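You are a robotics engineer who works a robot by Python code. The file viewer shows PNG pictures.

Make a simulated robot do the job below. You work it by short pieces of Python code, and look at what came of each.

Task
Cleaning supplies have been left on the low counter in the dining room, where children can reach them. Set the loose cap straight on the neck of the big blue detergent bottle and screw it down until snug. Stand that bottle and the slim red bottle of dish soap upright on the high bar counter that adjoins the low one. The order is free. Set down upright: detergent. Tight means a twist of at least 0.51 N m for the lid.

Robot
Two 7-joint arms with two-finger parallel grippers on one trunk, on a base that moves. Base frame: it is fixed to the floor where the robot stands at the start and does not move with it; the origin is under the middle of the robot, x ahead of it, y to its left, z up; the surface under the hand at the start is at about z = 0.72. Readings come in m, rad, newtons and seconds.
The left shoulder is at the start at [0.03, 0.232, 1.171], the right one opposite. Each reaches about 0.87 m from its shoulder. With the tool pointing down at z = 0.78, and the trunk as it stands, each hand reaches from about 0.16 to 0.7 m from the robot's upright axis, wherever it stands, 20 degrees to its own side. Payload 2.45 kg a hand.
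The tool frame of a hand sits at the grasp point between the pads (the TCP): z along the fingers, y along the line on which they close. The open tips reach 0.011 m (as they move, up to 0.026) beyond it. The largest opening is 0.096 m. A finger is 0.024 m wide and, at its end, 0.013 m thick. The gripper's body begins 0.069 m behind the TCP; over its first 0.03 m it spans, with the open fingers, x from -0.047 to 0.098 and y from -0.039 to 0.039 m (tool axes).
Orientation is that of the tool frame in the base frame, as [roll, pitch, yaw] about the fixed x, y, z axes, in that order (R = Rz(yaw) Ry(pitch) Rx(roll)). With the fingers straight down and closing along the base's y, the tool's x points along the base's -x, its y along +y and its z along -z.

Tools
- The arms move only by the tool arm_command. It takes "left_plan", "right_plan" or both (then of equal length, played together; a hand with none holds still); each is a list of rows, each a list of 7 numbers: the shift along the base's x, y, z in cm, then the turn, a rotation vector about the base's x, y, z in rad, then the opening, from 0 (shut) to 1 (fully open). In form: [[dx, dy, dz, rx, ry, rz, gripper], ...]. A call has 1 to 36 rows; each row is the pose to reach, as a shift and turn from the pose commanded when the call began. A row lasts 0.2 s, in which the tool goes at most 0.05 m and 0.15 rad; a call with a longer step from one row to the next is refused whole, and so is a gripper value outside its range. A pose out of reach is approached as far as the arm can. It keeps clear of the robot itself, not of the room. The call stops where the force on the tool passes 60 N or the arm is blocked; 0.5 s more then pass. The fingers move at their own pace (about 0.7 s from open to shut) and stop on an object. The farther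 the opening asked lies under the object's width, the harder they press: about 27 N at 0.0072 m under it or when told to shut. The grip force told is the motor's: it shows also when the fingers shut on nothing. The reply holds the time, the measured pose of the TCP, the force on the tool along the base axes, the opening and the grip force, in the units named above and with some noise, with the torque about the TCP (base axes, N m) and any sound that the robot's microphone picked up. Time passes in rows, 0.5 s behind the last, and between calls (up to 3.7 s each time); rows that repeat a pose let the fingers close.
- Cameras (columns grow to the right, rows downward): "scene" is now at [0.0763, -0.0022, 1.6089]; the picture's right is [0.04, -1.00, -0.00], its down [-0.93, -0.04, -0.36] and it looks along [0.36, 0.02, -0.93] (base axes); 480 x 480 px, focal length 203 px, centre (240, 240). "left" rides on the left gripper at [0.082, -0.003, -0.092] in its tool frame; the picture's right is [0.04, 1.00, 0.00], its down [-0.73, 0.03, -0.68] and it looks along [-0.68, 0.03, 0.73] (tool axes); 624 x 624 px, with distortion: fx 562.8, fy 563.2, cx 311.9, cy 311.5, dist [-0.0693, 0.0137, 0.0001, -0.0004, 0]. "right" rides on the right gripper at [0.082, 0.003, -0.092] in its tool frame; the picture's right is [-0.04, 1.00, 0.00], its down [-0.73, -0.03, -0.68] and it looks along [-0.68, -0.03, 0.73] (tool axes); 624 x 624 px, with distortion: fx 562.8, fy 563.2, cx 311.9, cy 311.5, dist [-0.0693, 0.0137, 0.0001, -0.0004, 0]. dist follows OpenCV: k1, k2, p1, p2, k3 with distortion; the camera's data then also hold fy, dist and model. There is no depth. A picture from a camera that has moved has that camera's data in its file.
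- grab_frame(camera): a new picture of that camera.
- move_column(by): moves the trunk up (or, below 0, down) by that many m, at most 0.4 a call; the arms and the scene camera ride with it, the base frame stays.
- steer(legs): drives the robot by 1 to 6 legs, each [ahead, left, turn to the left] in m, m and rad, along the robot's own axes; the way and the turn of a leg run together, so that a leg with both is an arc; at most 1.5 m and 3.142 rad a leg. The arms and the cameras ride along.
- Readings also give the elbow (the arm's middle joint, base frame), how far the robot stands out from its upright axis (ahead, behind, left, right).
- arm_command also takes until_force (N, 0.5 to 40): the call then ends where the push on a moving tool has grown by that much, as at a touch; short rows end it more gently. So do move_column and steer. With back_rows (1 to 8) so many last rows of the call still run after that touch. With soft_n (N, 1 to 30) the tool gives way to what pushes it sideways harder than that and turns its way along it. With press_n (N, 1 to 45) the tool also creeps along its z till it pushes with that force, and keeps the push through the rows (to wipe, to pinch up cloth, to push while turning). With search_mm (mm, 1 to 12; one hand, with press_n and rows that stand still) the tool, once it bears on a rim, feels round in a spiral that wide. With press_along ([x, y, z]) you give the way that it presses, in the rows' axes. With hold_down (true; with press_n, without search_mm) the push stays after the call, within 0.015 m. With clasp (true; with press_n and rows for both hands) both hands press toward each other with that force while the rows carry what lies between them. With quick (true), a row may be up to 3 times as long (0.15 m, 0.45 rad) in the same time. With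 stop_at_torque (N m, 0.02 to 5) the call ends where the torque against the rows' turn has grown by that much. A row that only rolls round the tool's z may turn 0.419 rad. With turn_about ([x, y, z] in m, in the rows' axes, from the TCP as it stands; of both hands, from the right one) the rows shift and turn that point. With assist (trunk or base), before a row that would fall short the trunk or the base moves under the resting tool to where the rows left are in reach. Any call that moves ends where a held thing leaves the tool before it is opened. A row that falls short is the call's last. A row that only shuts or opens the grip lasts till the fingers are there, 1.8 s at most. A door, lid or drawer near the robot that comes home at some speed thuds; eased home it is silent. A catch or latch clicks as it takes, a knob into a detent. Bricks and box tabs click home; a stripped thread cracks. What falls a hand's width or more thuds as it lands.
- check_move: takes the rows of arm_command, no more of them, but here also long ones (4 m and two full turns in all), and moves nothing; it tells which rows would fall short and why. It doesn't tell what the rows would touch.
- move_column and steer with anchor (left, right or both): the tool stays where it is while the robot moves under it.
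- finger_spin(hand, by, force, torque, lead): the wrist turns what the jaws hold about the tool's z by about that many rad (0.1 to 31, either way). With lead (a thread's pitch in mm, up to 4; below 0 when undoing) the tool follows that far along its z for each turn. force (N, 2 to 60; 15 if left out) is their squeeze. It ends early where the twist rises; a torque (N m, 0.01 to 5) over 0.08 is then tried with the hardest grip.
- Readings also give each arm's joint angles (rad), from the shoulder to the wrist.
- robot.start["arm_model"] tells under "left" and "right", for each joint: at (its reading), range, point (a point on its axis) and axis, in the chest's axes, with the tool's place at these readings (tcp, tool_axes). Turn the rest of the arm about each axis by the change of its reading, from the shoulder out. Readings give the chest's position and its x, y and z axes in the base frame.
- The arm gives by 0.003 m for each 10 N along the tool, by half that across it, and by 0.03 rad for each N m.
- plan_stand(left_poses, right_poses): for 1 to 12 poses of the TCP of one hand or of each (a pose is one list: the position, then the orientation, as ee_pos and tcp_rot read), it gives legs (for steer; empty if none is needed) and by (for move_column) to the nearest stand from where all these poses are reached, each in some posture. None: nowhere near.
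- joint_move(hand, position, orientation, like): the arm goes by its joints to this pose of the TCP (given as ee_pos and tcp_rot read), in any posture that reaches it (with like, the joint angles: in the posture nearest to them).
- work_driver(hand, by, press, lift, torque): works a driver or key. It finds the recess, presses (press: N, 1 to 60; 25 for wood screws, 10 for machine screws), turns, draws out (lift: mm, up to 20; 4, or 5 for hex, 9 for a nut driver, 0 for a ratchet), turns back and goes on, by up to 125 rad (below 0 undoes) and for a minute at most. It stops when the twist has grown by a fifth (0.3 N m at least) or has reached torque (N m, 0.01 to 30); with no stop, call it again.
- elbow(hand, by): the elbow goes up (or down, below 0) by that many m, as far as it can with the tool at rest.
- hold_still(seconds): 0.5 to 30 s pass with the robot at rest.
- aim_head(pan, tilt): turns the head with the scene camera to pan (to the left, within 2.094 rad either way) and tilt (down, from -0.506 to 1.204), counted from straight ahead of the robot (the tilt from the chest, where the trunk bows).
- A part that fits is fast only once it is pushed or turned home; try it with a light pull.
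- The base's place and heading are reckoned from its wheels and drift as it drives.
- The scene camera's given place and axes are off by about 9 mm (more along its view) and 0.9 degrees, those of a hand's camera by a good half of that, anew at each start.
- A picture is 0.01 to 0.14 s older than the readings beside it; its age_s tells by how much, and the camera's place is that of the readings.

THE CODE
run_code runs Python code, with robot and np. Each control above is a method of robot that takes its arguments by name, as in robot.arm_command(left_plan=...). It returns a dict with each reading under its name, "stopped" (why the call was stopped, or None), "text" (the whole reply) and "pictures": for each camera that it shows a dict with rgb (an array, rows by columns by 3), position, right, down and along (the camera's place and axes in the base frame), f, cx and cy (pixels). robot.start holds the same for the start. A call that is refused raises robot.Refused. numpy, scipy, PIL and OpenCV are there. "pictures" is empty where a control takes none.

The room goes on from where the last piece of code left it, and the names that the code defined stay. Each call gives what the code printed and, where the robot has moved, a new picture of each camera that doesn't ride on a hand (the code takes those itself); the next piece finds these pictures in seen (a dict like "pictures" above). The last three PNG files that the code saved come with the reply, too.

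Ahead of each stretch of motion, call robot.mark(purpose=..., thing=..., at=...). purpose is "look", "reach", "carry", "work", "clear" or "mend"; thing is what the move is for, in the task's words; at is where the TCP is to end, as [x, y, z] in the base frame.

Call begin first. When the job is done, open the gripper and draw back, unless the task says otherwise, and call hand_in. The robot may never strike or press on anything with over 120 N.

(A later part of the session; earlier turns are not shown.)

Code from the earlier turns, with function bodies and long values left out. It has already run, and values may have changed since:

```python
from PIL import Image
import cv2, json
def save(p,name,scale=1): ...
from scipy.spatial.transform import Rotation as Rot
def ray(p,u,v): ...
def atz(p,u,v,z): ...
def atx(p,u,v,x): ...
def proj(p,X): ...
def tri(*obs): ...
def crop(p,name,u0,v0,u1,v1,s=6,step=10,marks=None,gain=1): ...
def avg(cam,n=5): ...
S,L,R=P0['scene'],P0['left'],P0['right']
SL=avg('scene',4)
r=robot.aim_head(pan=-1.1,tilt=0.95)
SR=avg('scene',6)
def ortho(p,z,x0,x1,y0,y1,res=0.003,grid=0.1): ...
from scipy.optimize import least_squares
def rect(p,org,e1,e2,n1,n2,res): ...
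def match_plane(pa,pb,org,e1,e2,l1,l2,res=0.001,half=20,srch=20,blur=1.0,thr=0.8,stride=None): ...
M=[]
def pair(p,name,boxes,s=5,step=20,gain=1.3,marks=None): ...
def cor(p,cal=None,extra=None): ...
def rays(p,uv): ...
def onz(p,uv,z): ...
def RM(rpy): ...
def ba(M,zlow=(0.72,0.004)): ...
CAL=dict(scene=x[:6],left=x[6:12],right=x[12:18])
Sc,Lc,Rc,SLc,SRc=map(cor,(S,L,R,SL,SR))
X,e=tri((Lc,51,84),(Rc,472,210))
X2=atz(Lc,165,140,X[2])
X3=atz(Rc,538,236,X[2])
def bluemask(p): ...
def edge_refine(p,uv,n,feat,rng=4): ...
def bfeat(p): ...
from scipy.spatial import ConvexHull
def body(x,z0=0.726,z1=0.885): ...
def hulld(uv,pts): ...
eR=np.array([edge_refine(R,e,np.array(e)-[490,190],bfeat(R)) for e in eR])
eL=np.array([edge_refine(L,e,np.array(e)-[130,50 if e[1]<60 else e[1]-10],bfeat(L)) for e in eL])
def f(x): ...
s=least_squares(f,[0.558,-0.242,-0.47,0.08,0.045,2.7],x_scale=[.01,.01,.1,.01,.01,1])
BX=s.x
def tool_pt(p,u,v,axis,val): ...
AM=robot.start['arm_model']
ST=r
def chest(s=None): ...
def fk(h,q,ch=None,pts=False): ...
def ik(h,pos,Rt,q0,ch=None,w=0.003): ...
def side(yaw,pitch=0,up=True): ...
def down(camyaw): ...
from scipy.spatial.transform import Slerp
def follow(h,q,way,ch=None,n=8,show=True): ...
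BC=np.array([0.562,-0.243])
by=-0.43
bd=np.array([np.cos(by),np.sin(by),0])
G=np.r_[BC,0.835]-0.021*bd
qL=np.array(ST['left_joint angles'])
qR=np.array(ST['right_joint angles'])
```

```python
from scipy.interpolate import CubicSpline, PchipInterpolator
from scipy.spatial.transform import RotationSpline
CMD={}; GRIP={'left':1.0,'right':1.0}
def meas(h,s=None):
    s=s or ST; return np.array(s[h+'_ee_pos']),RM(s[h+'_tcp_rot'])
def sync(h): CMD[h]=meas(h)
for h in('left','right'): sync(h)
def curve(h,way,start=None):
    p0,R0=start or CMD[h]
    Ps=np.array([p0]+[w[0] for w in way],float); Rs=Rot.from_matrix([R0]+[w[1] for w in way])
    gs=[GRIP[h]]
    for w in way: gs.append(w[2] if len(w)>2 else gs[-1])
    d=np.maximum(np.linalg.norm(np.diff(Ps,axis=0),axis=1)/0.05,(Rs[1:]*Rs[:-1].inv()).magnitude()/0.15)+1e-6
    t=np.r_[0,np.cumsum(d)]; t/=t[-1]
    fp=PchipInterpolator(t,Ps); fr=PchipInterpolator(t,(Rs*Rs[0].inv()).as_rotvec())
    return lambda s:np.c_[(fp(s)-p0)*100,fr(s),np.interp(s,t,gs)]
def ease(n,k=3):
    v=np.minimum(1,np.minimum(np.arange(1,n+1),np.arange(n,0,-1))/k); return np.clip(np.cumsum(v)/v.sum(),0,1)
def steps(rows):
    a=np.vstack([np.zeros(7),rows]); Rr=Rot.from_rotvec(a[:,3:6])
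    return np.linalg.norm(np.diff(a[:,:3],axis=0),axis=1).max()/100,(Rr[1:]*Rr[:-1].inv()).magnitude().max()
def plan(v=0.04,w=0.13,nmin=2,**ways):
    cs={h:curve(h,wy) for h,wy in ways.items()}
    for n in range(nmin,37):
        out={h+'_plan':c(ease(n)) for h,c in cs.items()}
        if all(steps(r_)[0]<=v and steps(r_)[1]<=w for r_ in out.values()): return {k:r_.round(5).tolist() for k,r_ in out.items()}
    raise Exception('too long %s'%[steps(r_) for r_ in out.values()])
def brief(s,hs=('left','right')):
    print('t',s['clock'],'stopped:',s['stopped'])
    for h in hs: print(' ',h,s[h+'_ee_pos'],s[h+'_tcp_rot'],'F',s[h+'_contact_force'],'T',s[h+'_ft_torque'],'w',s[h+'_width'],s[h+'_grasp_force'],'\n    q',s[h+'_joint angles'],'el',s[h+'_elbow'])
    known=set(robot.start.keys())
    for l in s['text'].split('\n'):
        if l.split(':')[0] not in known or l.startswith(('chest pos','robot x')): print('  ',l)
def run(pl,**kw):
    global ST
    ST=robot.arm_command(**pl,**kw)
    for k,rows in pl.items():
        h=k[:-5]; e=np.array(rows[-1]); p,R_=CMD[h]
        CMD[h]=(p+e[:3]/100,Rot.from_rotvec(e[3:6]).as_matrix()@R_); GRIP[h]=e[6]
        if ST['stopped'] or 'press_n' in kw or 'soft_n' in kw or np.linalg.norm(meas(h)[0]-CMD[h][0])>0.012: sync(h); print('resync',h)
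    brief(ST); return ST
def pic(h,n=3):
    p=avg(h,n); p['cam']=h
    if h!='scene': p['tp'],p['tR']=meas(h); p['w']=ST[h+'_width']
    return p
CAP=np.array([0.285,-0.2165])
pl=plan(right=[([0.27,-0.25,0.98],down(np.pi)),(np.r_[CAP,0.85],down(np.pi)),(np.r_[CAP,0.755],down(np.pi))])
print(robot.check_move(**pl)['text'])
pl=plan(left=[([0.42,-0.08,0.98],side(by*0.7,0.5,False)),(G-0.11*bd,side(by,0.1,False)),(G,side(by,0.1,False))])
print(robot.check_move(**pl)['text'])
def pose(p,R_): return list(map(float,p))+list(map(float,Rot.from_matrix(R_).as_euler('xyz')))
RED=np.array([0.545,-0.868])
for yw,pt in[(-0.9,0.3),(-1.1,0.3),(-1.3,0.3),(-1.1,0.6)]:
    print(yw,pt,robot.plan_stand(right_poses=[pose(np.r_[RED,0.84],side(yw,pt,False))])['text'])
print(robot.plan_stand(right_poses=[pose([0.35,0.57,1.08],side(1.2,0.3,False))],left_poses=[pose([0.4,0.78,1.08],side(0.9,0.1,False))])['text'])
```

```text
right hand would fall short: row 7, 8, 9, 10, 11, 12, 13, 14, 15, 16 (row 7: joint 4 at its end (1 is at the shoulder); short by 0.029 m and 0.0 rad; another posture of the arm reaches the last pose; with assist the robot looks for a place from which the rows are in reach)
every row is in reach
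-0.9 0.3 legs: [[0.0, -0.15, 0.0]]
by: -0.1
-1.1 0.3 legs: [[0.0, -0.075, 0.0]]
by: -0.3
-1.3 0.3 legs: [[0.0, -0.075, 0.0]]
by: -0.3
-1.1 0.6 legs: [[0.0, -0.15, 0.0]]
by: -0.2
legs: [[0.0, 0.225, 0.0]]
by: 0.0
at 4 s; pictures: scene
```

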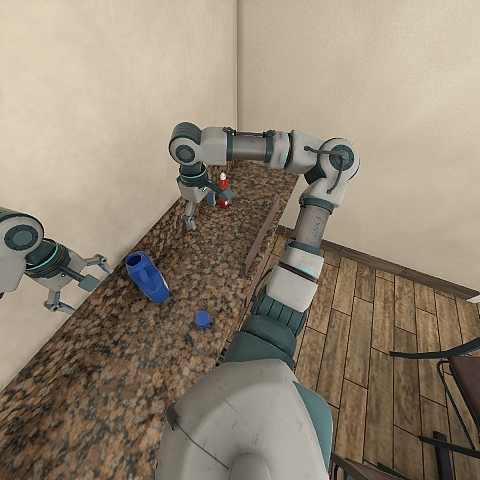

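```python
def chk(**ways):
    pl={}
    for h,way in ways.items():
        p0,R0=CMD[h]
        pl[h+'_plan']=[list(map(float,np.r_[(np.array(w[0])-p0)*100,Rot.from_matrix(w[1]@R0.T).as_rotvec(),1])) for w in way]
    return robot.check_move(**pl)['text']
for cy_ in (np.pi,np.pi+0.6,np.pi+1.2,np.pi-0.6):
    D=down(cy_)
    way=[([0.34,-0.29,0.99],D),([0.315,-0.225,0.87],D),([0.29,-0.217,0.81],D),(np.r_[CAP,0.755],D),([0.29,-0.217,0.81],D),([0.37,-0.29,0.98],D),([0.5,-0.26,1.05],down(np.pi+1)),([0.56,-0.243,1.03],down(np.pi+1.4)),([0.56,-0.243,0.985],down(np.pi+1.4)),([0.56,-0.243,0.985],down(np.pi)),([0.56,-0.243,0.985],down(np.pi-1.4))]
    print(cy_,chk(right=way))
rng=np.random.default_rng(0)
lo,hi=np.array(AM['right']['range']).T
for tgt in (np.r_[CAP,0.755],[0.56,-0.243,0.985]):
    sols=[]
    for i in range(25):
        q,e=ik('right',np.array(tgt),down(np.pi),rng.uniform(lo,hi),w=0.0005)
        if e<1e-3: sols.append((fk('right',q,pts=True)[2][3],q))
    for el,q in sorted(sols,key=lambda s:s[0][2]): print(el,q.round(2))
    print()
```

```text
3.141592653589793 right hand would fall short: row 4, 5 (row 4: joint 1, 2 at its end (1 is at the shoulder); short by 0.036 m and 0.0 rad; another posture of the arm reaches the last pose; with assist the robot looks for a place from which the rows are in reach)
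3.741592653589793 right hand would fall short: row 4, 5 (row 4: joint 1, 2 at its end (1 is at the shoulder); short by 0.036 m and 0.0 rad; another posture of the arm reaches the last pose; with assist the robot looks for a place from which the rows are in reach)
4.341592653589793 right hand would fall short: row 4, 5 (row 4: joint 1, 2 at its end (1 is at the shoulder); short by 0.034 m and 0.0 rad; another posture of the arm reaches the last pose; with assist the robot looks for a place from which the rows are in reach)
2.541592653589793 right hand would fall short: row 4, 5 (row 4: joint 1, 2 at its end (1 is at the shoulder); short by 0.036 m and 0.0 rad; another posture of the arm reaches the last pose; with assist the robot looks for a place from which the rows are in reach)
[ 0.0295 -0.3739  0.8557] [-0.05  0.45 -0.33  2.29  0.43 -2.    0.59]
[ 0.0295 -0.3739  0.8557] [-0.05  0.45 -0.33  2.29  0.43 -2.    0.59]
[ 0.0295 -0.3739  0.8558] [-0.05  0.45 -0.33  2.29  0.43 -2.    0.59]
[ 0.0918 -0.4666  0.9246] [ 0.2   0.81 -0.71  2.29  0.71 -1.76  0.98]
[ 0.1621 -0.5064  1.0074] [ 0.69  1.   -1.29  2.29  0.87 -1.49  1.24]
[ 0.1645 -0.507   1.0104] [ 0.71  1.01 -1.32  2.29 -2.27  1.48 -1.89]
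[ 0.1708 -0.5082  1.018 ] [ 0.77  1.01 -1.38  2.29 -2.26  1.45 -1.87]
[ 0.2606 -0.4858  1.1295] [ 1.53  0.89 -2.26  2.29 -2.17  1.07 -1.57]
[ 0.3006 -0.4461  1.1813] [ 1.75  0.72 -2.56  2.29  0.96 -0.86  1.75]

[ 0.3128 -0.4038  1.0718] [ 1.22  0.59 -0.85  1.47 -1.99  2.   -2.47]
[ 0.3087 -0.4355  1.1593] [ 1.56  0.72 -1.42  1.47  1.52 -1.68  0.75]
[ 0.307  -0.4359  1.1997] [ 1.74  0.72 -1.69  1.47  1.66 -1.54  0.75]
[ 0.3068 -0.4353  1.2047] [ 1.76  0.72 -1.73  1.47  1.68 -1.52  0.75]
[ 0.3064 -0.4339  1.215 ] [ 1.8   0.71 -1.8   1.47 -1.42  1.48 -2.4 ]
[ 0.3059 -0.4308  1.2294] [ 1.86  0.7  -1.89  1.47  1.78 -1.43  0.73]
[ 0.3056 -0.4289  1.2368] [ 1.89  0.69 -1.94  1.47 -1.34  1.41 -2.42]
[ 0.3043 -0.4125  1.2762] [-1.09  2.52  0.94  1.47  1.97 -1.26  0.68]
[ 0.304  -0.4051  1.2887] [ 2.09  0.59 -2.28  1.47  2.03 -1.22  0.65]
[ 0.3039 -0.4036  1.291 ] [-1.04  2.56  0.85  1.47  2.04 -1.21  0.65]
at 4 s; pictures: scene
```

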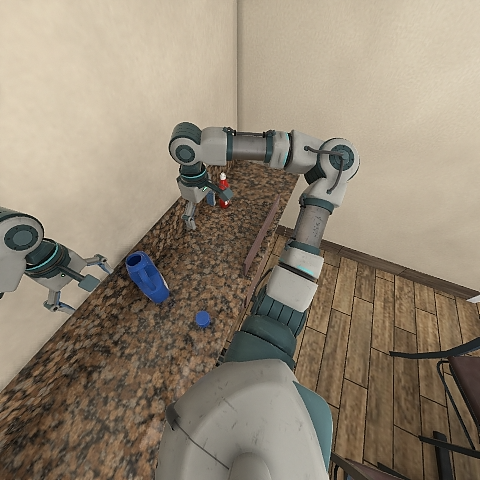

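```python
D0=down(np.radians(225)); pre=np.r_[CAP,0.825]
for seed in ([0.3,1.0,-0.8,2.4,1.0,-1.8,0.4],[0.6,1.1,-1.15,2.4,1.0,-1.6,0.5]):
    q1,e=ik('right',pre,D0,np.array(seed)); print(q1.round(2),e)
    for t in np.linspace(0,1,7):
        p,R_,J=fk('right',qR+(q1-qR)*t,pts=True); print('  ',p,R_[:,2],J[3])
```

```text
[ 0.43  0.91 -0.79  2.42  0.94 -1.83  0.37] 1.049775508034811e-05
   [ 0.3315 -0.3983  1.1818] [ 0.0034 -0.0004 -1.    ] [ 0.044  -0.5291  1.3454]
   [ 0.3222 -0.4331  1.1009] [-0.0636 -0.0137 -0.9979] [ 0.0454 -0.5587  1.2809]
   [ 0.3121 -0.4366  1.0191] [-0.1221 -0.0255 -0.9922] [ 0.0531 -0.574   1.2124]
   [ 0.3037 -0.4115  0.9448] [-0.1539 -0.0386 -0.9874] [ 0.067  -0.5743  1.1432]
   [ 0.2975 -0.3625  0.8849] [-0.146  -0.0479 -0.9882] [ 0.0864 -0.5598  1.0771]
   [ 0.2922 -0.2954  0.844 ] [-0.0933 -0.0405 -0.9949] [ 0.11   -0.5312  1.0173]
   [ 0.285  -0.2165  0.825 ] [ 0.  0. -1.] [ 0.1358 -0.49    0.9666]
[ 0.71  1.02 -1.11  2.42  1.02 -1.66  0.48] 9.58227335870651e-06
   [ 0.3315 -0.3983  1.1818] [ 0.0034 -0.0004 -1.    ] [ 0.044  -0.5291  1.3454]
   [ 0.3218 -0.4346  1.1025] [-0.0498 -0.0035 -0.9988] [ 0.0396 -0.5571  1.286 ]
   [ 0.3125 -0.4372  1.021 ] [-0.1017 -0.0042 -0.9949] [ 0.0461 -0.5728  1.2233]
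   [ 0.306  -0.4095  0.9471] [-0.1331 -0.0099 -0.9911] [ 0.0635 -0.5756  1.1615]
   [ 0.3013 -0.3581  0.8877] [-0.1295 -0.0194 -0.9914] [ 0.0906 -0.5656  1.1045]
   [ 0.2956 -0.291   0.8468] [-0.0839 -0.0216 -0.9963] [ 0.1254 -0.5436  1.0557]
   [ 0.285  -0.2165  0.825 ] [ 0.  0. -1.] [ 0.165  -0.5109  1.0178]
at 4 s; pictures: none, as the robot has not moved
```

```python
robot.mark(purpose='reach',thing='loose cap',at=[0.285,-0.2165,0.76])
ps=pose(pre,D0)
ST=robot.joint_move(hand='right',position=ps[:3],orientation=ps[3:],like=[float(a) for a in q1])
brief(ST); CMD['right']=(pre,D0)
R1=pic('right'); save(R1,'a.png',1.5); S1=pic('scene',6); save(S1,'b.png',2.2)
```

```text
t 7.3 stopped: None
  left [0.4439, -0.0886, 1.1723] [3.139, -0.002, 3.14] F [-0.1, 0.9, -0.9] T [0.01, 0.0, 0.0] w 0.0959 0.1 
    q [1.798, -0.044, -1.148, 1.311, 1.646, -2.014, 1.41] el [0.3643, 0.1918, 1.2448]
  right [0.2858, -0.2172, 0.8243] [3.138, -0.001, -2.356] F [-0.8, -0.5, 0.4] T [-0.01, 0.02, 0.01] w 0.0956 0.0 
    q [0.696, 1.016, -1.096, 2.435, 1.019, -1.681, 0.487] el [0.1651, -0.5108, 1.0153]
   robot x, y, heading: [-0.0041, -0.0008, -0.0]
   chest position: [0.0149, -0.0022, 1.1688]
at 7 s; pictures: scene, a.png, b.png
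```

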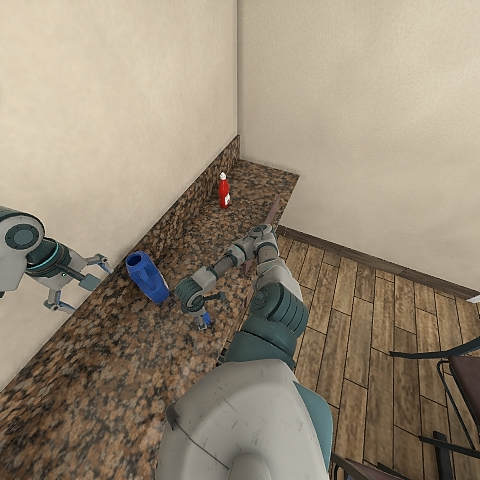

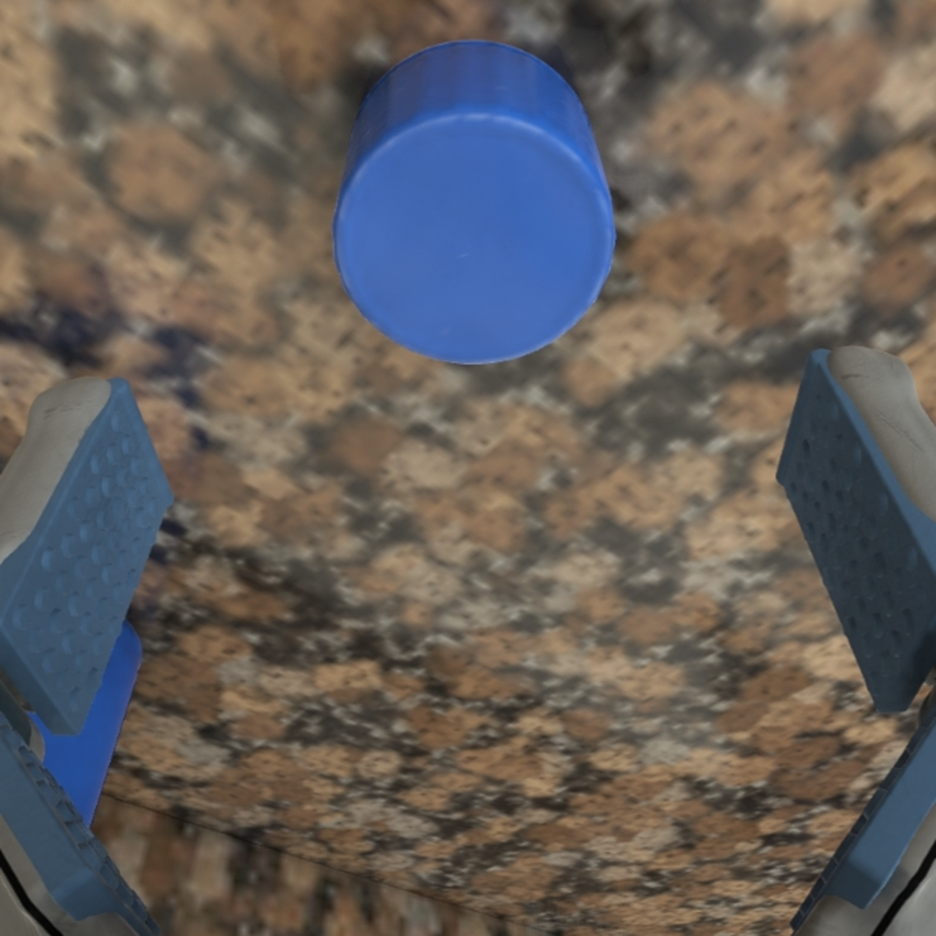

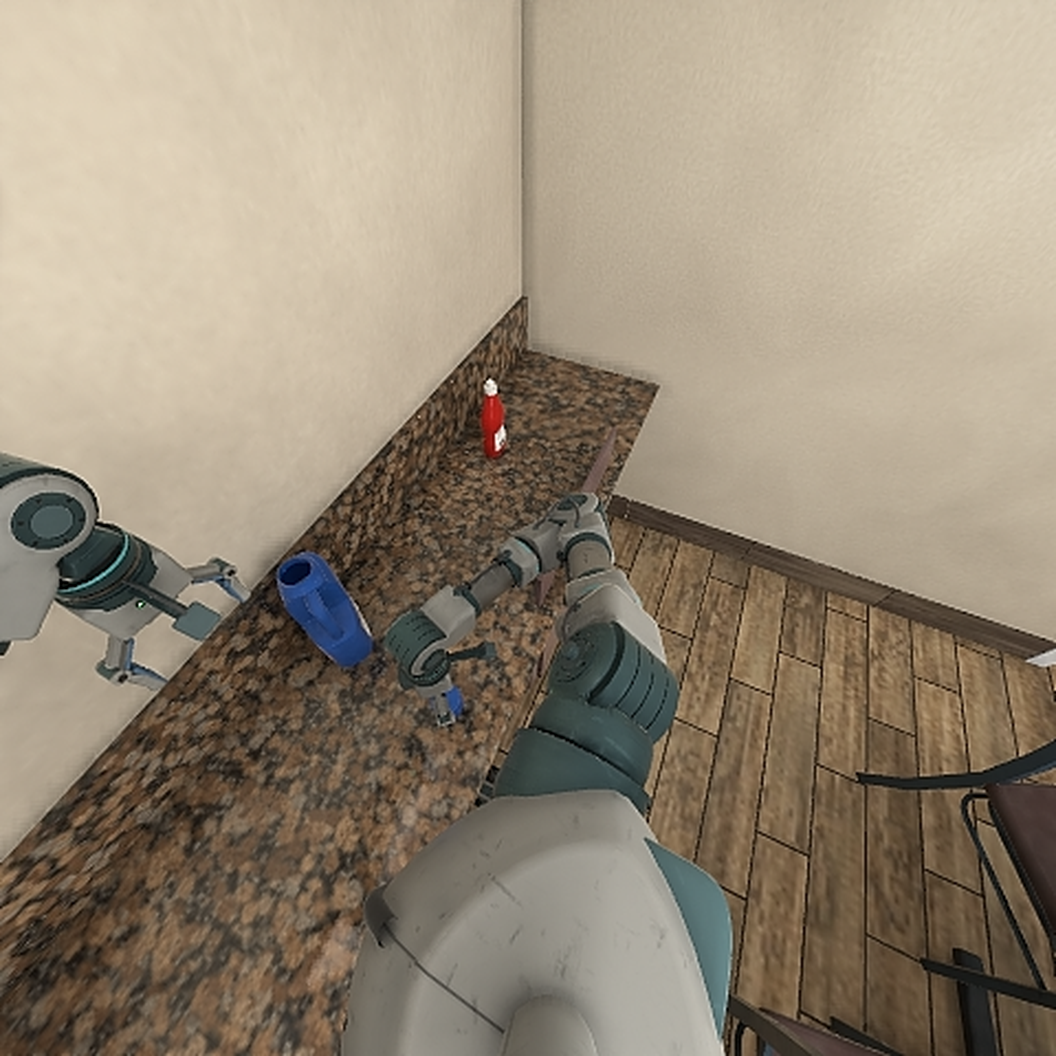

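```python
for pb,nm in((R,'R'),(S,'S'),(SR,'SR')):
    hand=nm=='R'
    m=match_plane(cor(R1),cor(pb),[0.18,-0.4,0.722],[1,0,0],[0,1,0],0.42,0.55,res=0.001 if hand else 0.0015,half=15 if hand else 16,srch=12,blur=1.5 if hand else 2.2,thr=0.8)
    if m:
        d=np.array([x[3]-x[2] for x in m]); print(nm,len(m),np.median(d,0).round(4),d.std(0).round(4)); M.append((R1,pb,'low',m))
x,sd,c=ba(M); print(x[:18].reshape(3,6),x[18:],'\n',sd[:18].reshape(3,6),sd[18:],c)
CAL2=dict(scene=x[:6],left=x[6:12],right=x[12:18]); ZL=x[18]
def cyl(c,r,zs,n=180):
    t=np.linspace(0,2*np.pi,n,endpoint=False)
    return np.vstack([np.c_[c[0]+r*np.cos(t),c[1]+r*np.sin(t),np.full(n,z)] for z in zs])
def outline(p,seed,mask=None,every=6):
    m=(bluemask(p) if mask is None else mask).astype(np.uint8); n,lab=cv2.connectedComponents(m)
    m=(lab==lab[seed[1],seed[0]]).astype(np.uint8)
    c=max(cv2.findContours(m,cv2.RETR_EXTERNAL,cv2.CHAIN_APPROX_NONE)[0],key=len)[:,0].astype(float)
    t=np.roll(c,-4,0)-np.roll(c,4,0); F=bfeat(p)
    return np.array([edge_refine(p,c[i],[t[i,1],-t[i,0]],F) for i in range(0,len(c),every)])
E=outline(R1,(315,150))
for cal,z0 in((CAL,0.722),(CAL2,ZL),({'right':np.zeros(6)},0.722)):
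    q=cor(R1,cal)
    s=least_squares(lambda x:hulld(proj(q,cyl(x[:2],x[2],(z0,x[3]))),E),[0.285,-0.2165,0.028,0.76],loss='soft_l1',x_scale=0.01); print(s.x,s.fun.std(), R1['tR'].T@(np.r_[s.x[:2],s.x[3]]-R1['tp']))
    if cal is CAL2: crop(R1,'a.png',200,10,430,260,4,20,marks=proj(q,cyl(s.x[:2],s.x[2],(z0,s.x[3]))))
p=R1;print(p['tR'].T@(p['position']-p['tp']),[p['tR'].T@p[k] for k in('right','down','along')])
crop(S1,'b.png',200,160,250,220,16)
```

```text
R 40 [ 0.0002 -0.0017  0.    ] [0.0002 0.0002 0.    ]
S 102 [ 0.     -0.0013  0.    ] [0.0006 0.0004 0.    ]
SR 105 [-0.0001 -0.0013  0.    ] [0.0006 0.0004 0.    ]
left 0 -1 [-0.064  -0.4908]
left 0 1 [0.2374 1.2576]
left 1 -1 [ 0.1646 -1.287 ]
left 1 1 [0.3523 0.7557]
left 2 -1 [-0.8661 -0.6468]
left 2 1 [0.2396 1.6898]
right 0 -1 [ 1.6667 -0.2916]
right 0 1 [-0.0104  0.0405]
right 1 -1 [ 0.9913 -0.5262]
right 1 1 [0.1457 0.7742]
right 2 -1 [1.5291 0.2006]
right 2 1 [-0.427  -0.4364]
left right 24 [-0.0001 -0.0003] [0.0003 0.0008]
left scene 33 [0.     0.0001] [0.0008 0.0005]
right scene 77 [ 0.0001 -0.0003] [0.0002 0.0002]
left scene 32 [0.0001 0.0001] [0.0008 0.0004]
right scene 79 [-0.0003 -0.0002] [0.0004 0.0003]
scene scene 457 [-0.0002 -0.0002] [0.0007 0.0005]
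scene scene 170 [ 0.0002 -0.0001] [0.0004 0.0005]
scene scene 148 [ 0.0001 -0.0001] [0.0003 0.0004]
left scene 33 [-0.      0.0001] [0.0008 0.0003]
scene scene 158 [-0.0002 -0.    ] [0.0002 0.0003]
right right 40 [-0.0004  0.0003] [0.0003 0.0002]
right scene 102 [-0.0002  0.0002] [0.0006 0.0004]
right scene 105 [-0.0002  0.0002] [0.0006 0.0004]
[[ 0.0041  0.0031  0.0084  0.0048  0.0095  0.0041]
 [-0.0001  0.0013  0.003  -0.0007  0.0084  0.0003]
 [-0.0006 -0.0018  0.0024 -0.0031 -0.0025  0.0105]] [ 0.7235  0.9611  0.0114  0.0014  0.0046 -0.0109  0.0003  0.0055 -0.0089  0.0009 -0.0379] 
 [[0.0004 0.0005 0.0004 0.0005 0.0004 0.0003]
 [0.0002 0.0006 0.0005 0.0009 0.0008 0.0008]
 [0.0002 0.0006 0.0005 0.0007 0.0007 0.0004]] [0.0006 0.0022 0.0007 0.0005 0.0011 0.0007 0.0004 0.001  0.0018 0.0009 0.0012] 82.53341751802722
[ 0.2841 -0.2146  0.0278  0.7623] 2.55510906918034 [-0.0007  0.0028  0.062 ]
[ 0.2831 -0.2156  0.0277  0.7638] 2.576531741007943 [0.0007 0.0028 0.0606]
[ 0.2834 -0.2147  0.0283  0.7634] 2.4777759721809582 [-0.0002  0.0033  0.061 ]
[ 0.0818  0.0051 -0.0931] [array([-0.0366,  0.9994,  0.0003]), array([-0.7348, -0.0267, -0.6777]), array([-0.6772, -0.025 ,  0.7353])]
at 7 s; pictures: a.png, b.png
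```

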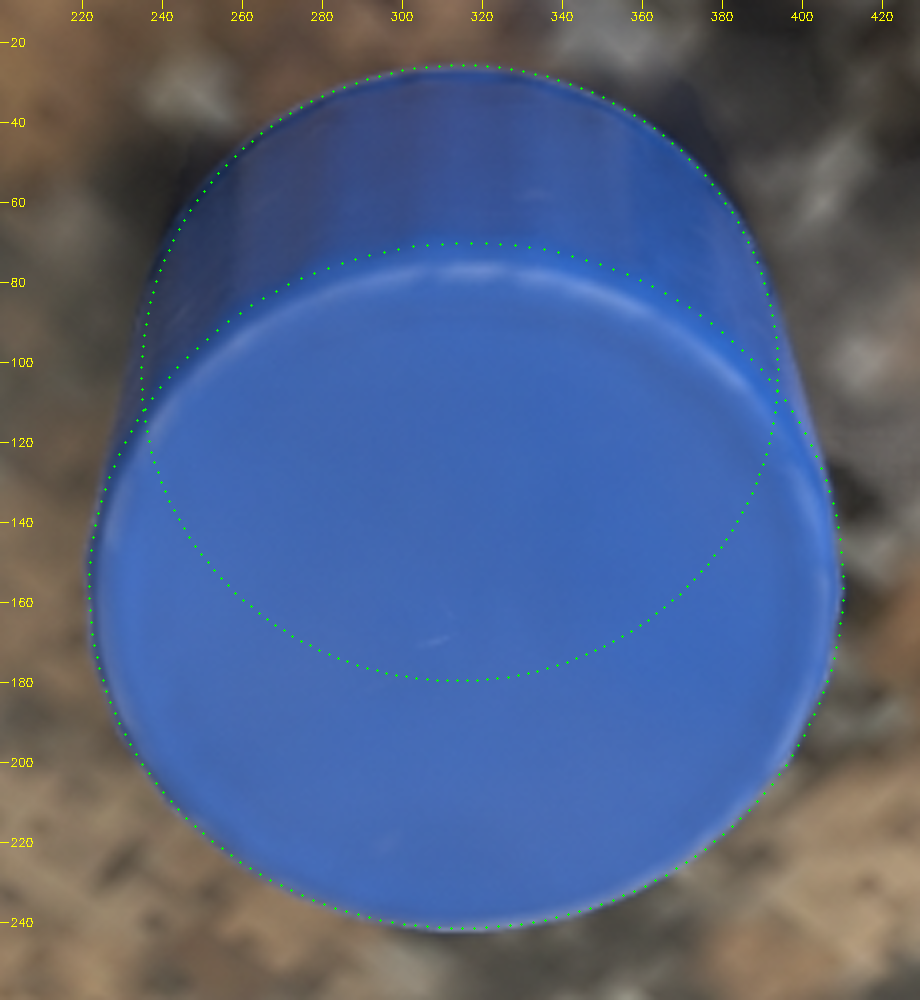

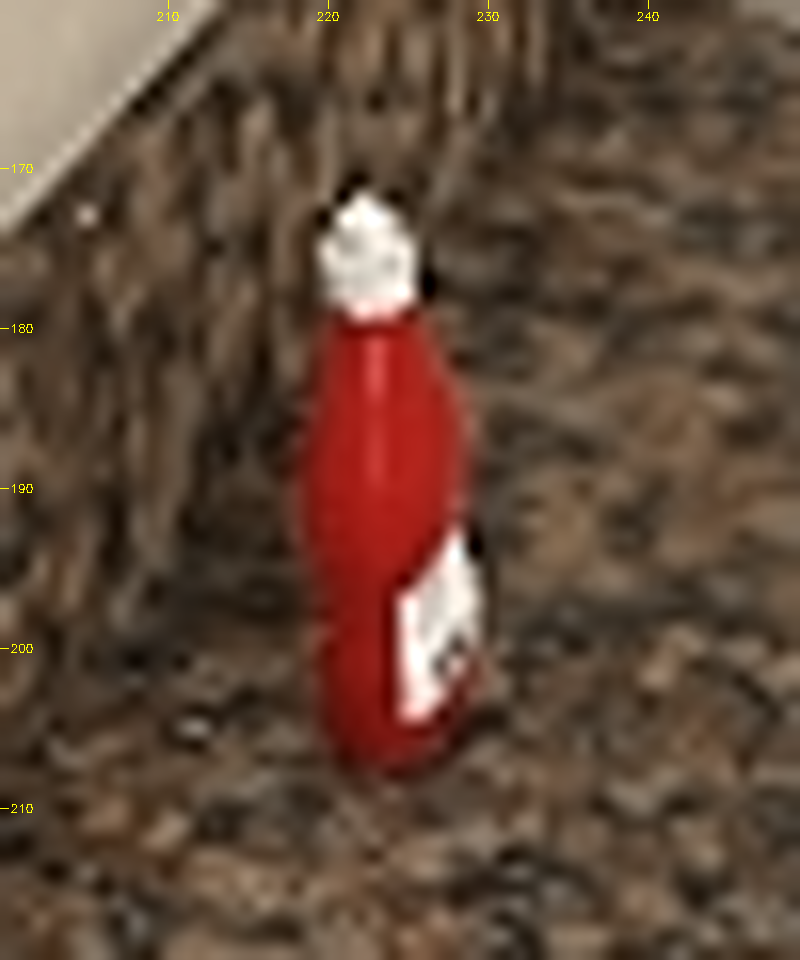

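```python
CAL=CAL2
CAP=np.array([0.2831,-0.2151])
robot.mark(purpose='reach',thing='loose cap',at=[0.2831,-0.2151,0.757])
pl=plan(v=0.02,right=[(np.r_[CAP,0.79],D0,0.85),(np.r_[CAP,0.757],D0,0.72)])
e=pl['right_plan'][-1]; pl['right_plan']+=[e[:6]+[0.68],e[:6]+[0.45]]
run(pl)
R2=pic('right'); save(R2,'a.png',1.5)
```

```text
t 9.6 stopped: None
  left [0.4439, -0.0884, 1.1723] [3.139, -0.002, 3.14] F [0.0, 0.1, -0.4] T [0.0, -0.01, 0.03] w 0.0959 0.1 
    q [1.798, -0.044, -1.148, 1.311, 1.646, -2.014, 1.41] el [0.3668, 0.187, 1.2415]
  right [0.2833, -0.2147, 0.7562] [3.135, -0.004, -2.351] F [-0.2, 0.0, 0.0] T [0.03, 0.0, 0.04] w 0.0571 27.0 
    q [0.59, 0.983, -1.176, 2.307, 0.852, -1.552, 0.431] el [0.1485, -0.5025, 0.9938]
   left_mean force: [-0.03, 0.12, -0.11]
   right_mean force: [0.14, -0.13, 0.34]
   right joints allow a turn about the tool's z of: [3.142, -3.665]
   robot x, y, heading: [-0.0041, -0.0008, -0.0]
   chest position: [0.0148, -0.0022, 1.1688]
at 10 s; pictures: scene, a.png
```

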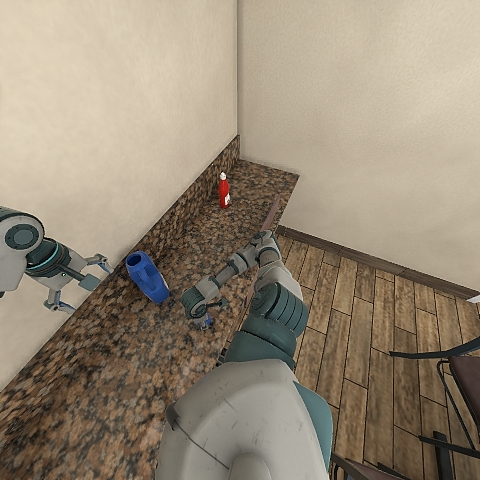

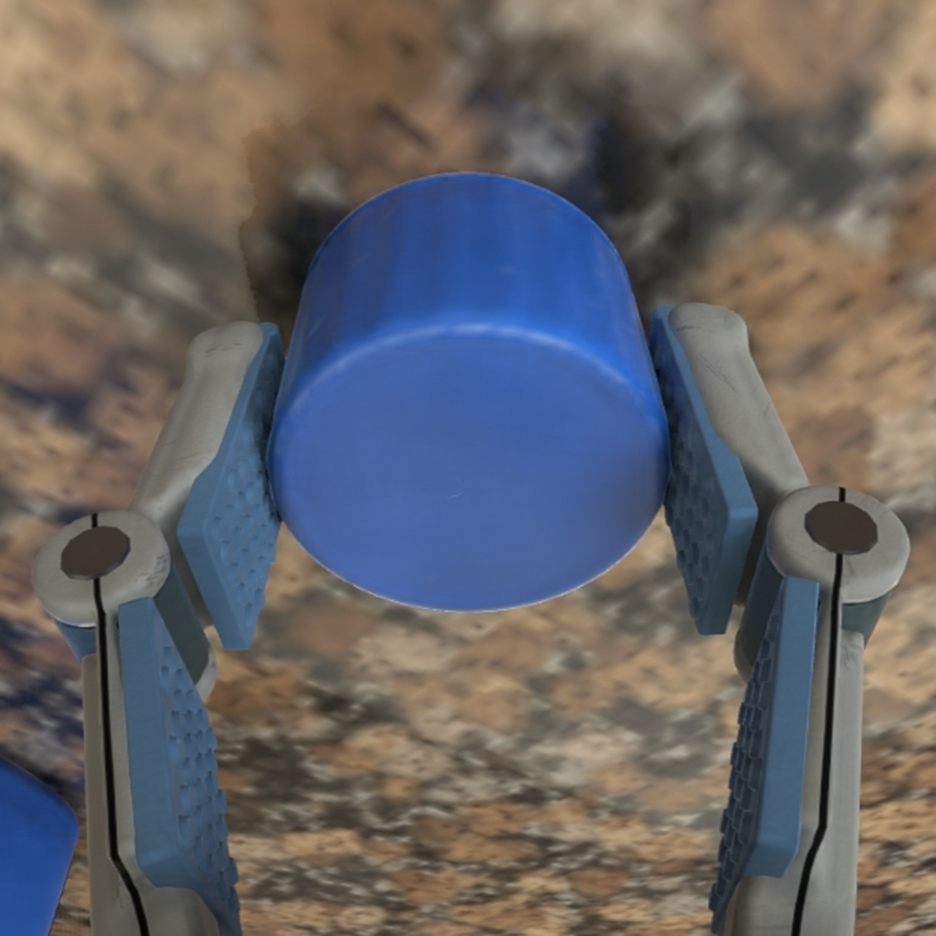

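```python
def bm2(p):
    a=p['rgb'].astype(float); return (a[...,2]-a[...,1]>14)&(a[...,2]>1.42*a[...,1])
E1=outline(R1,(315,150),bm2(R1)); E2=outline(R2,(315,300),bm2(R2))
E2=E2[(E2[:,1]<205)|(E2[:,1]>350)]
for z in (0.716,0.72,0.724,0.728):
    m=match_plane(cor(R1),cor(R2),[0.18,-0.4,z],[1,0,0],[0,1,0],0.42,0.55,res=0.001,half=15,srch=8,blur=1.5,thr=0.85)
    d=np.array([x[3]-x[2] for x in m]); print(z,len(m),np.median(d,0).round(4),d.std(0).round(4))
    if z==0.724: m12=m
q1_,q2_=cor(R1),cor(R2)
def f(x): return np.r_[hulld(proj(q1_,cyl(x[:2],x[2],x[3:5])),E1),hulld(proj(q2_,cyl(x[5:7],x[2],x[3:5])),E2)]
s=least_squares(f,[0.285,-0.2165,0.028,0.722,0.76,0.285,-0.2165],loss='cauchy',x_scale=0.01); print(s.x,np.median(abs(s.fun)))
for r_ in(0.0275,0.028,0.0286,0.029):
    s2=least_squares(lambda x:hulld(proj(q2_,cyl(x[:2],r_,x[2:4])),E2),[0.284,-0.215,0.722,0.763],loss='cauchy',x_scale=0.01); print(r_,s2.x,np.median(abs(s2.fun)),R2['tR'].T@(np.r_[s2.x[:3]]-R2['tp']))
crop(R2,'a.png',100,90,520,450,2.5,20,marks=proj(q2_,cyl(s.x[5:7],s.x[2],s.x[3:5])))
p=R2;print(p['tR'].T@(p['position']-p['tp']),[p['tR'].T@p[k] for k in('right','down','along')])
```

```text
0.716 116 [0.004  0.0016 0.    ] [0.0008 0.0007 0.    ]
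0.72 114 [ 0.0014 -0.0003  0.    ] [0.0004 0.0003 0.    ]
0.724 101 [-0.0009 -0.0024  0.    ] [0.0006 0.0005 0.    ]
0.728 99 [-0.0033 -0.0046  0.    ] [0.0011 0.001  0.    ]
[ 0.2835 -0.2155  0.0283  0.7247  0.7622  0.2827 -0.2153] 0.45174449510953707
0.0275 [ 0.2808 -0.2171  0.729   0.7649] 0.2514170295614093 [ 0.0034 -0.0001  0.0272]
0.028 [ 0.2819 -0.2162  0.7269  0.7634] 0.2514170585691886 [ 0.0019 -0.0002  0.0293]
0.0286 [ 0.2831 -0.215   0.7243  0.7616] 0.25141759833731214 [ 0.0002 -0.0003  0.0319]
0.029 [ 0.2839 -0.2142  0.7226  0.7604] 0.25141539650117295 [-0.0009 -0.0003  0.0336]
[ 0.0823  0.0044 -0.0929] [array([-0.0437,  0.999 ,  0.0008]), array([-0.7331, -0.0315, -0.6794]), array([-0.6787, -0.0303,  0.7338])]
at 10 s; pictures: a.png
```

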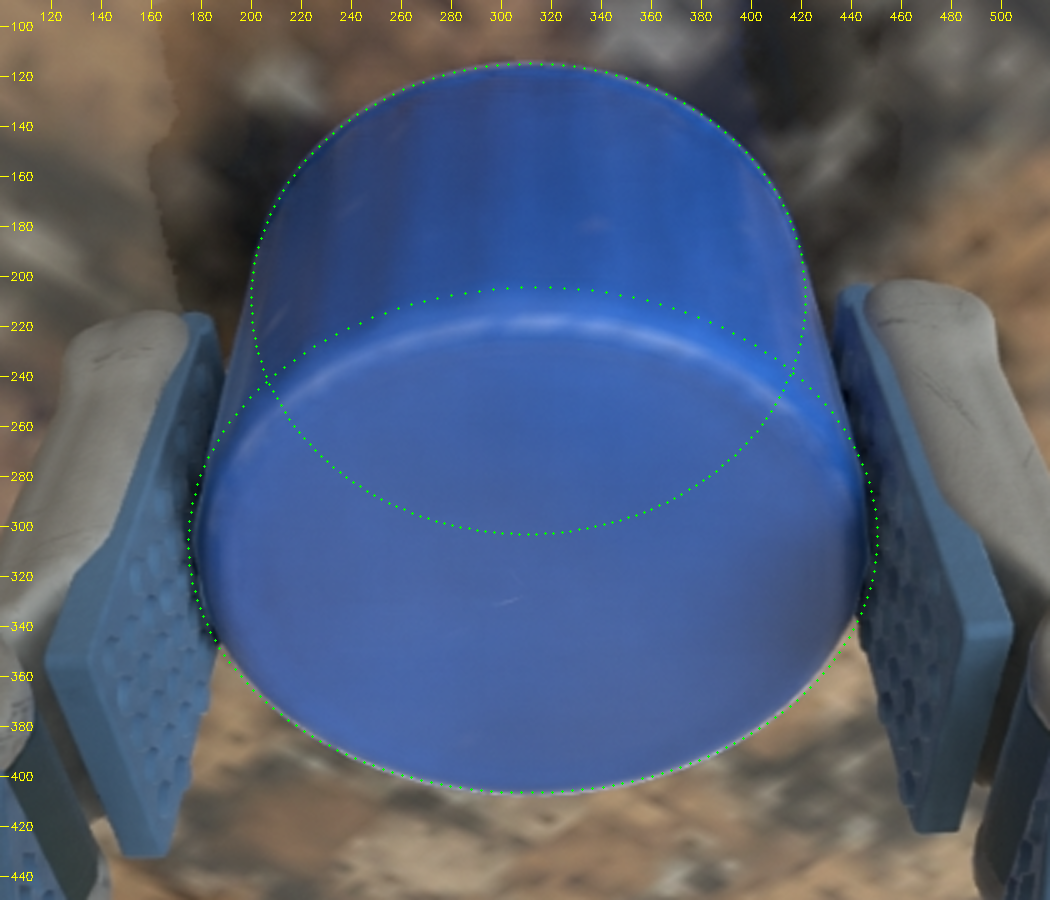

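```python
Sc,Lc,Rc,SLc,SRc=map(cor,(S,L,R,SL,SR))
pts=np.array([[x_,0,z_] for x_ in(-0.047,0,0.082,0.098,0.115) for z_ in(-0.069,-0.092,-0.115)])
W=L['tp']+pts@L['tR'].T
crop(SR,'a.png',10,220,130,330,8,marks=proj(SRc,W))
bp=0.17; RB=side(by,bp,False); G=np.r_[BC,0.832]-0.024*bd
WAIT=np.array([0.43,-0.35,1.03])
pl=plan(left=[([0.41,-0.08,1.02],side(by*0.45,0.85,False)),(G-0.125*bd+[0,0.005,0.04],side(by*0.92,0.27,False)),(G-0.095*bd,RB)],
        right=[([0.288,-0.222,0.81],D0),([0.35,-0.32,0.94],D0),(WAIT,D0)])
print(len(pl['left_plan']),robot.check_move(**pl)['text'])
def sim(pl,show=True):
    qs={h:np.array(ST[h+'_joint angles']) for h in('left','right')}
    n=len(next(iter(pl.values())))
    for i in range(n):
        C={}
        for h in qs:
            if h+'_plan' in pl:
                e=np.array(pl[h+'_plan'][i]); p,R_=CMD[h]
                qs[h],_=ik(h,p+e[:3]/100,Rot.from_rotvec(e[3:6]).as_matrix()@R_,qs[h])
            p,R_,J=fk(h,qs[h],pts=True)
            ch_=[J[3],J[5],p,p+R_@[0,0,-0.12],p+R_@[0.09,0,-0.1]]
            C[h]=np.vstack([np.linspace(a,b,10) for a,b in zip(ch_,ch_[1:])])
        d=np.linalg.norm(C['left'][:,None]-C['right'][None],axis=2).min()
        if show and (i%2==0 or i==n-1): print(i,round(d,3),C['left'][19].round(3),qs['left'].round(2),C['right'][19].round(3),qs['right'].round(2))
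sim(pl)
```

```text
15 every row is in reach
0 0.279 [ 0.44  -0.087  1.165] [ 1.79 -0.03 -1.17  1.35  1.63 -1.99  1.41] [ 0.283 -0.216  0.766] [ 0.6   1.   -1.16  2.32  0.87 -1.56  0.43]
2 0.226 [ 0.426 -0.083  1.128] [ 1.74  0.04 -1.23  1.64  1.48 -1.9   1.5 ] [ 0.288 -0.222  0.81 ] [ 0.67  1.03 -1.1   2.39  0.99 -1.63  0.44]
4 0.194 [ 0.415 -0.08   1.081] [ 1.69  0.1  -1.34  1.9   1.25 -1.81  1.6 ] [ 0.3   -0.246  0.854] [ 0.74  1.12 -1.02  2.42  1.14 -1.66  0.39]
6 0.216 [ 0.41  -0.08   1.031] [ 1.63  0.13 -1.51  2.09  0.94 -1.74  1.71] [ 0.32  -0.283  0.893] [ 0.81  1.22 -0.93  2.38  1.3  -1.66  0.28]
8 0.229 [ 0.411 -0.096  0.978] [ 1.57  0.09 -1.74  2.14  0.56 -1.68  1.81] [ 0.345 -0.316  0.932] [ 0.88  1.27 -0.86  2.3   1.42 -1.7   0.16]
10 0.203 [ 0.418 -0.141  0.921] [ 1.48 -0.03 -1.97  1.99  0.17 -1.62  1.92] [ 0.373 -0.333  0.971] [ 0.98  1.24 -0.81  2.19  1.5  -1.8   0.08]
12 0.223 [ 0.43  -0.181  0.862] [ 1.36 -0.15 -2.16  1.73 -0.13 -1.53  2.04] [ 0.41  -0.346  1.011] [ 1.1   1.16 -0.8   2.04  1.52 -1.92  0.01]
14 0.254 [ 0.454 -0.193  0.832] [ 1.29 -0.19 -2.22  1.55 -0.25 -1.44  2.12] [ 0.43 -0.35  1.03] [ 1.17  1.1  -0.8   1.95  1.51 -1.98 -0.03]
at 10 s; pictures: scene, a.png
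```

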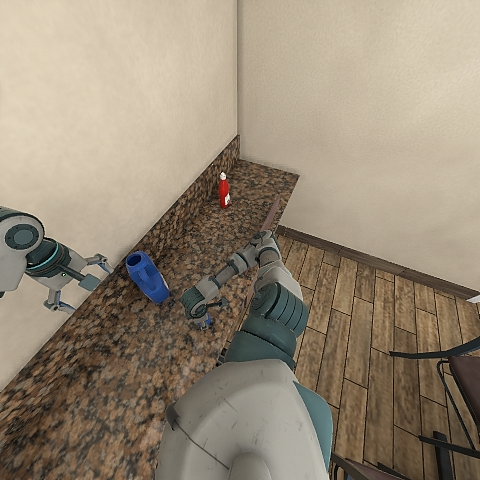

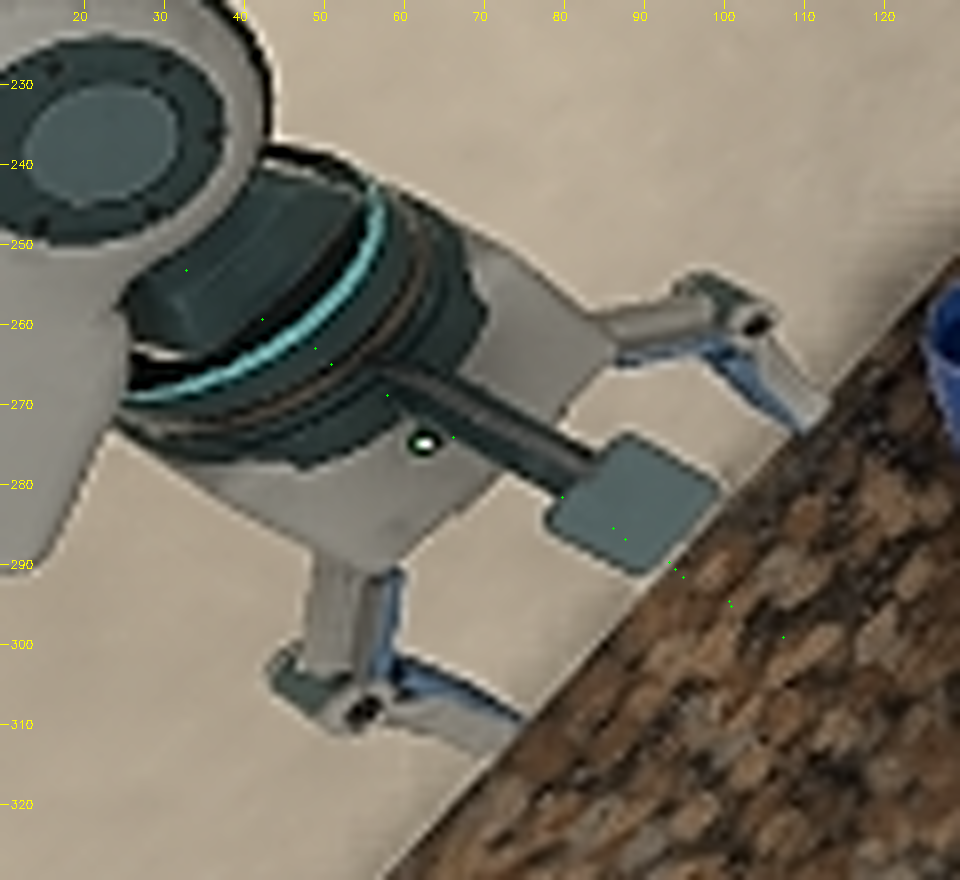

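```python
robot.mark(purpose='reach',thing='big blue detergent bottle',at=[float(a) for a in G])
run(pl)
R3=pic('right'); L3=pic('left'); save(R3,'a.png',1.5); save(L3,'b.png',1.5)
```

```text
t 13.7 stopped: None
  left [0.4547, -0.1924, 0.8333] [-3.105, 1.401, 2.745] F [0.4, 0.2, 0.4] T [0.01, 0.0, -0.01] w 0.0959 0.1 
    q [1.243, -0.134, -2.155, 1.574, -0.316, -1.428, 2.054] el [0.335, 0.1606, 1.0317]
  right [0.4293, -0.35, 1.0287] [-3.141, 0.003, -2.354] F [0.4, 0.6, 0.5] T [0.0, 0.03, 0.0] w 0.0571 26.3 
    q [1.295, 1.148, -0.965, 1.97, 1.564, -1.904, -0.009] el [0.1941, -0.5328, 1.1379]
   left joints allow a turn about the tool's z of: [5.411, -2.094]
   right joints allow a turn about the tool's z of: [2.967, -2.967]
   robot x, y, heading: [-0.0041, -0.0008, -0.0]
   chest position: [0.0142, -0.0041, 1.1701]
at 14 s; pictures: scene, a.png, b.png
```

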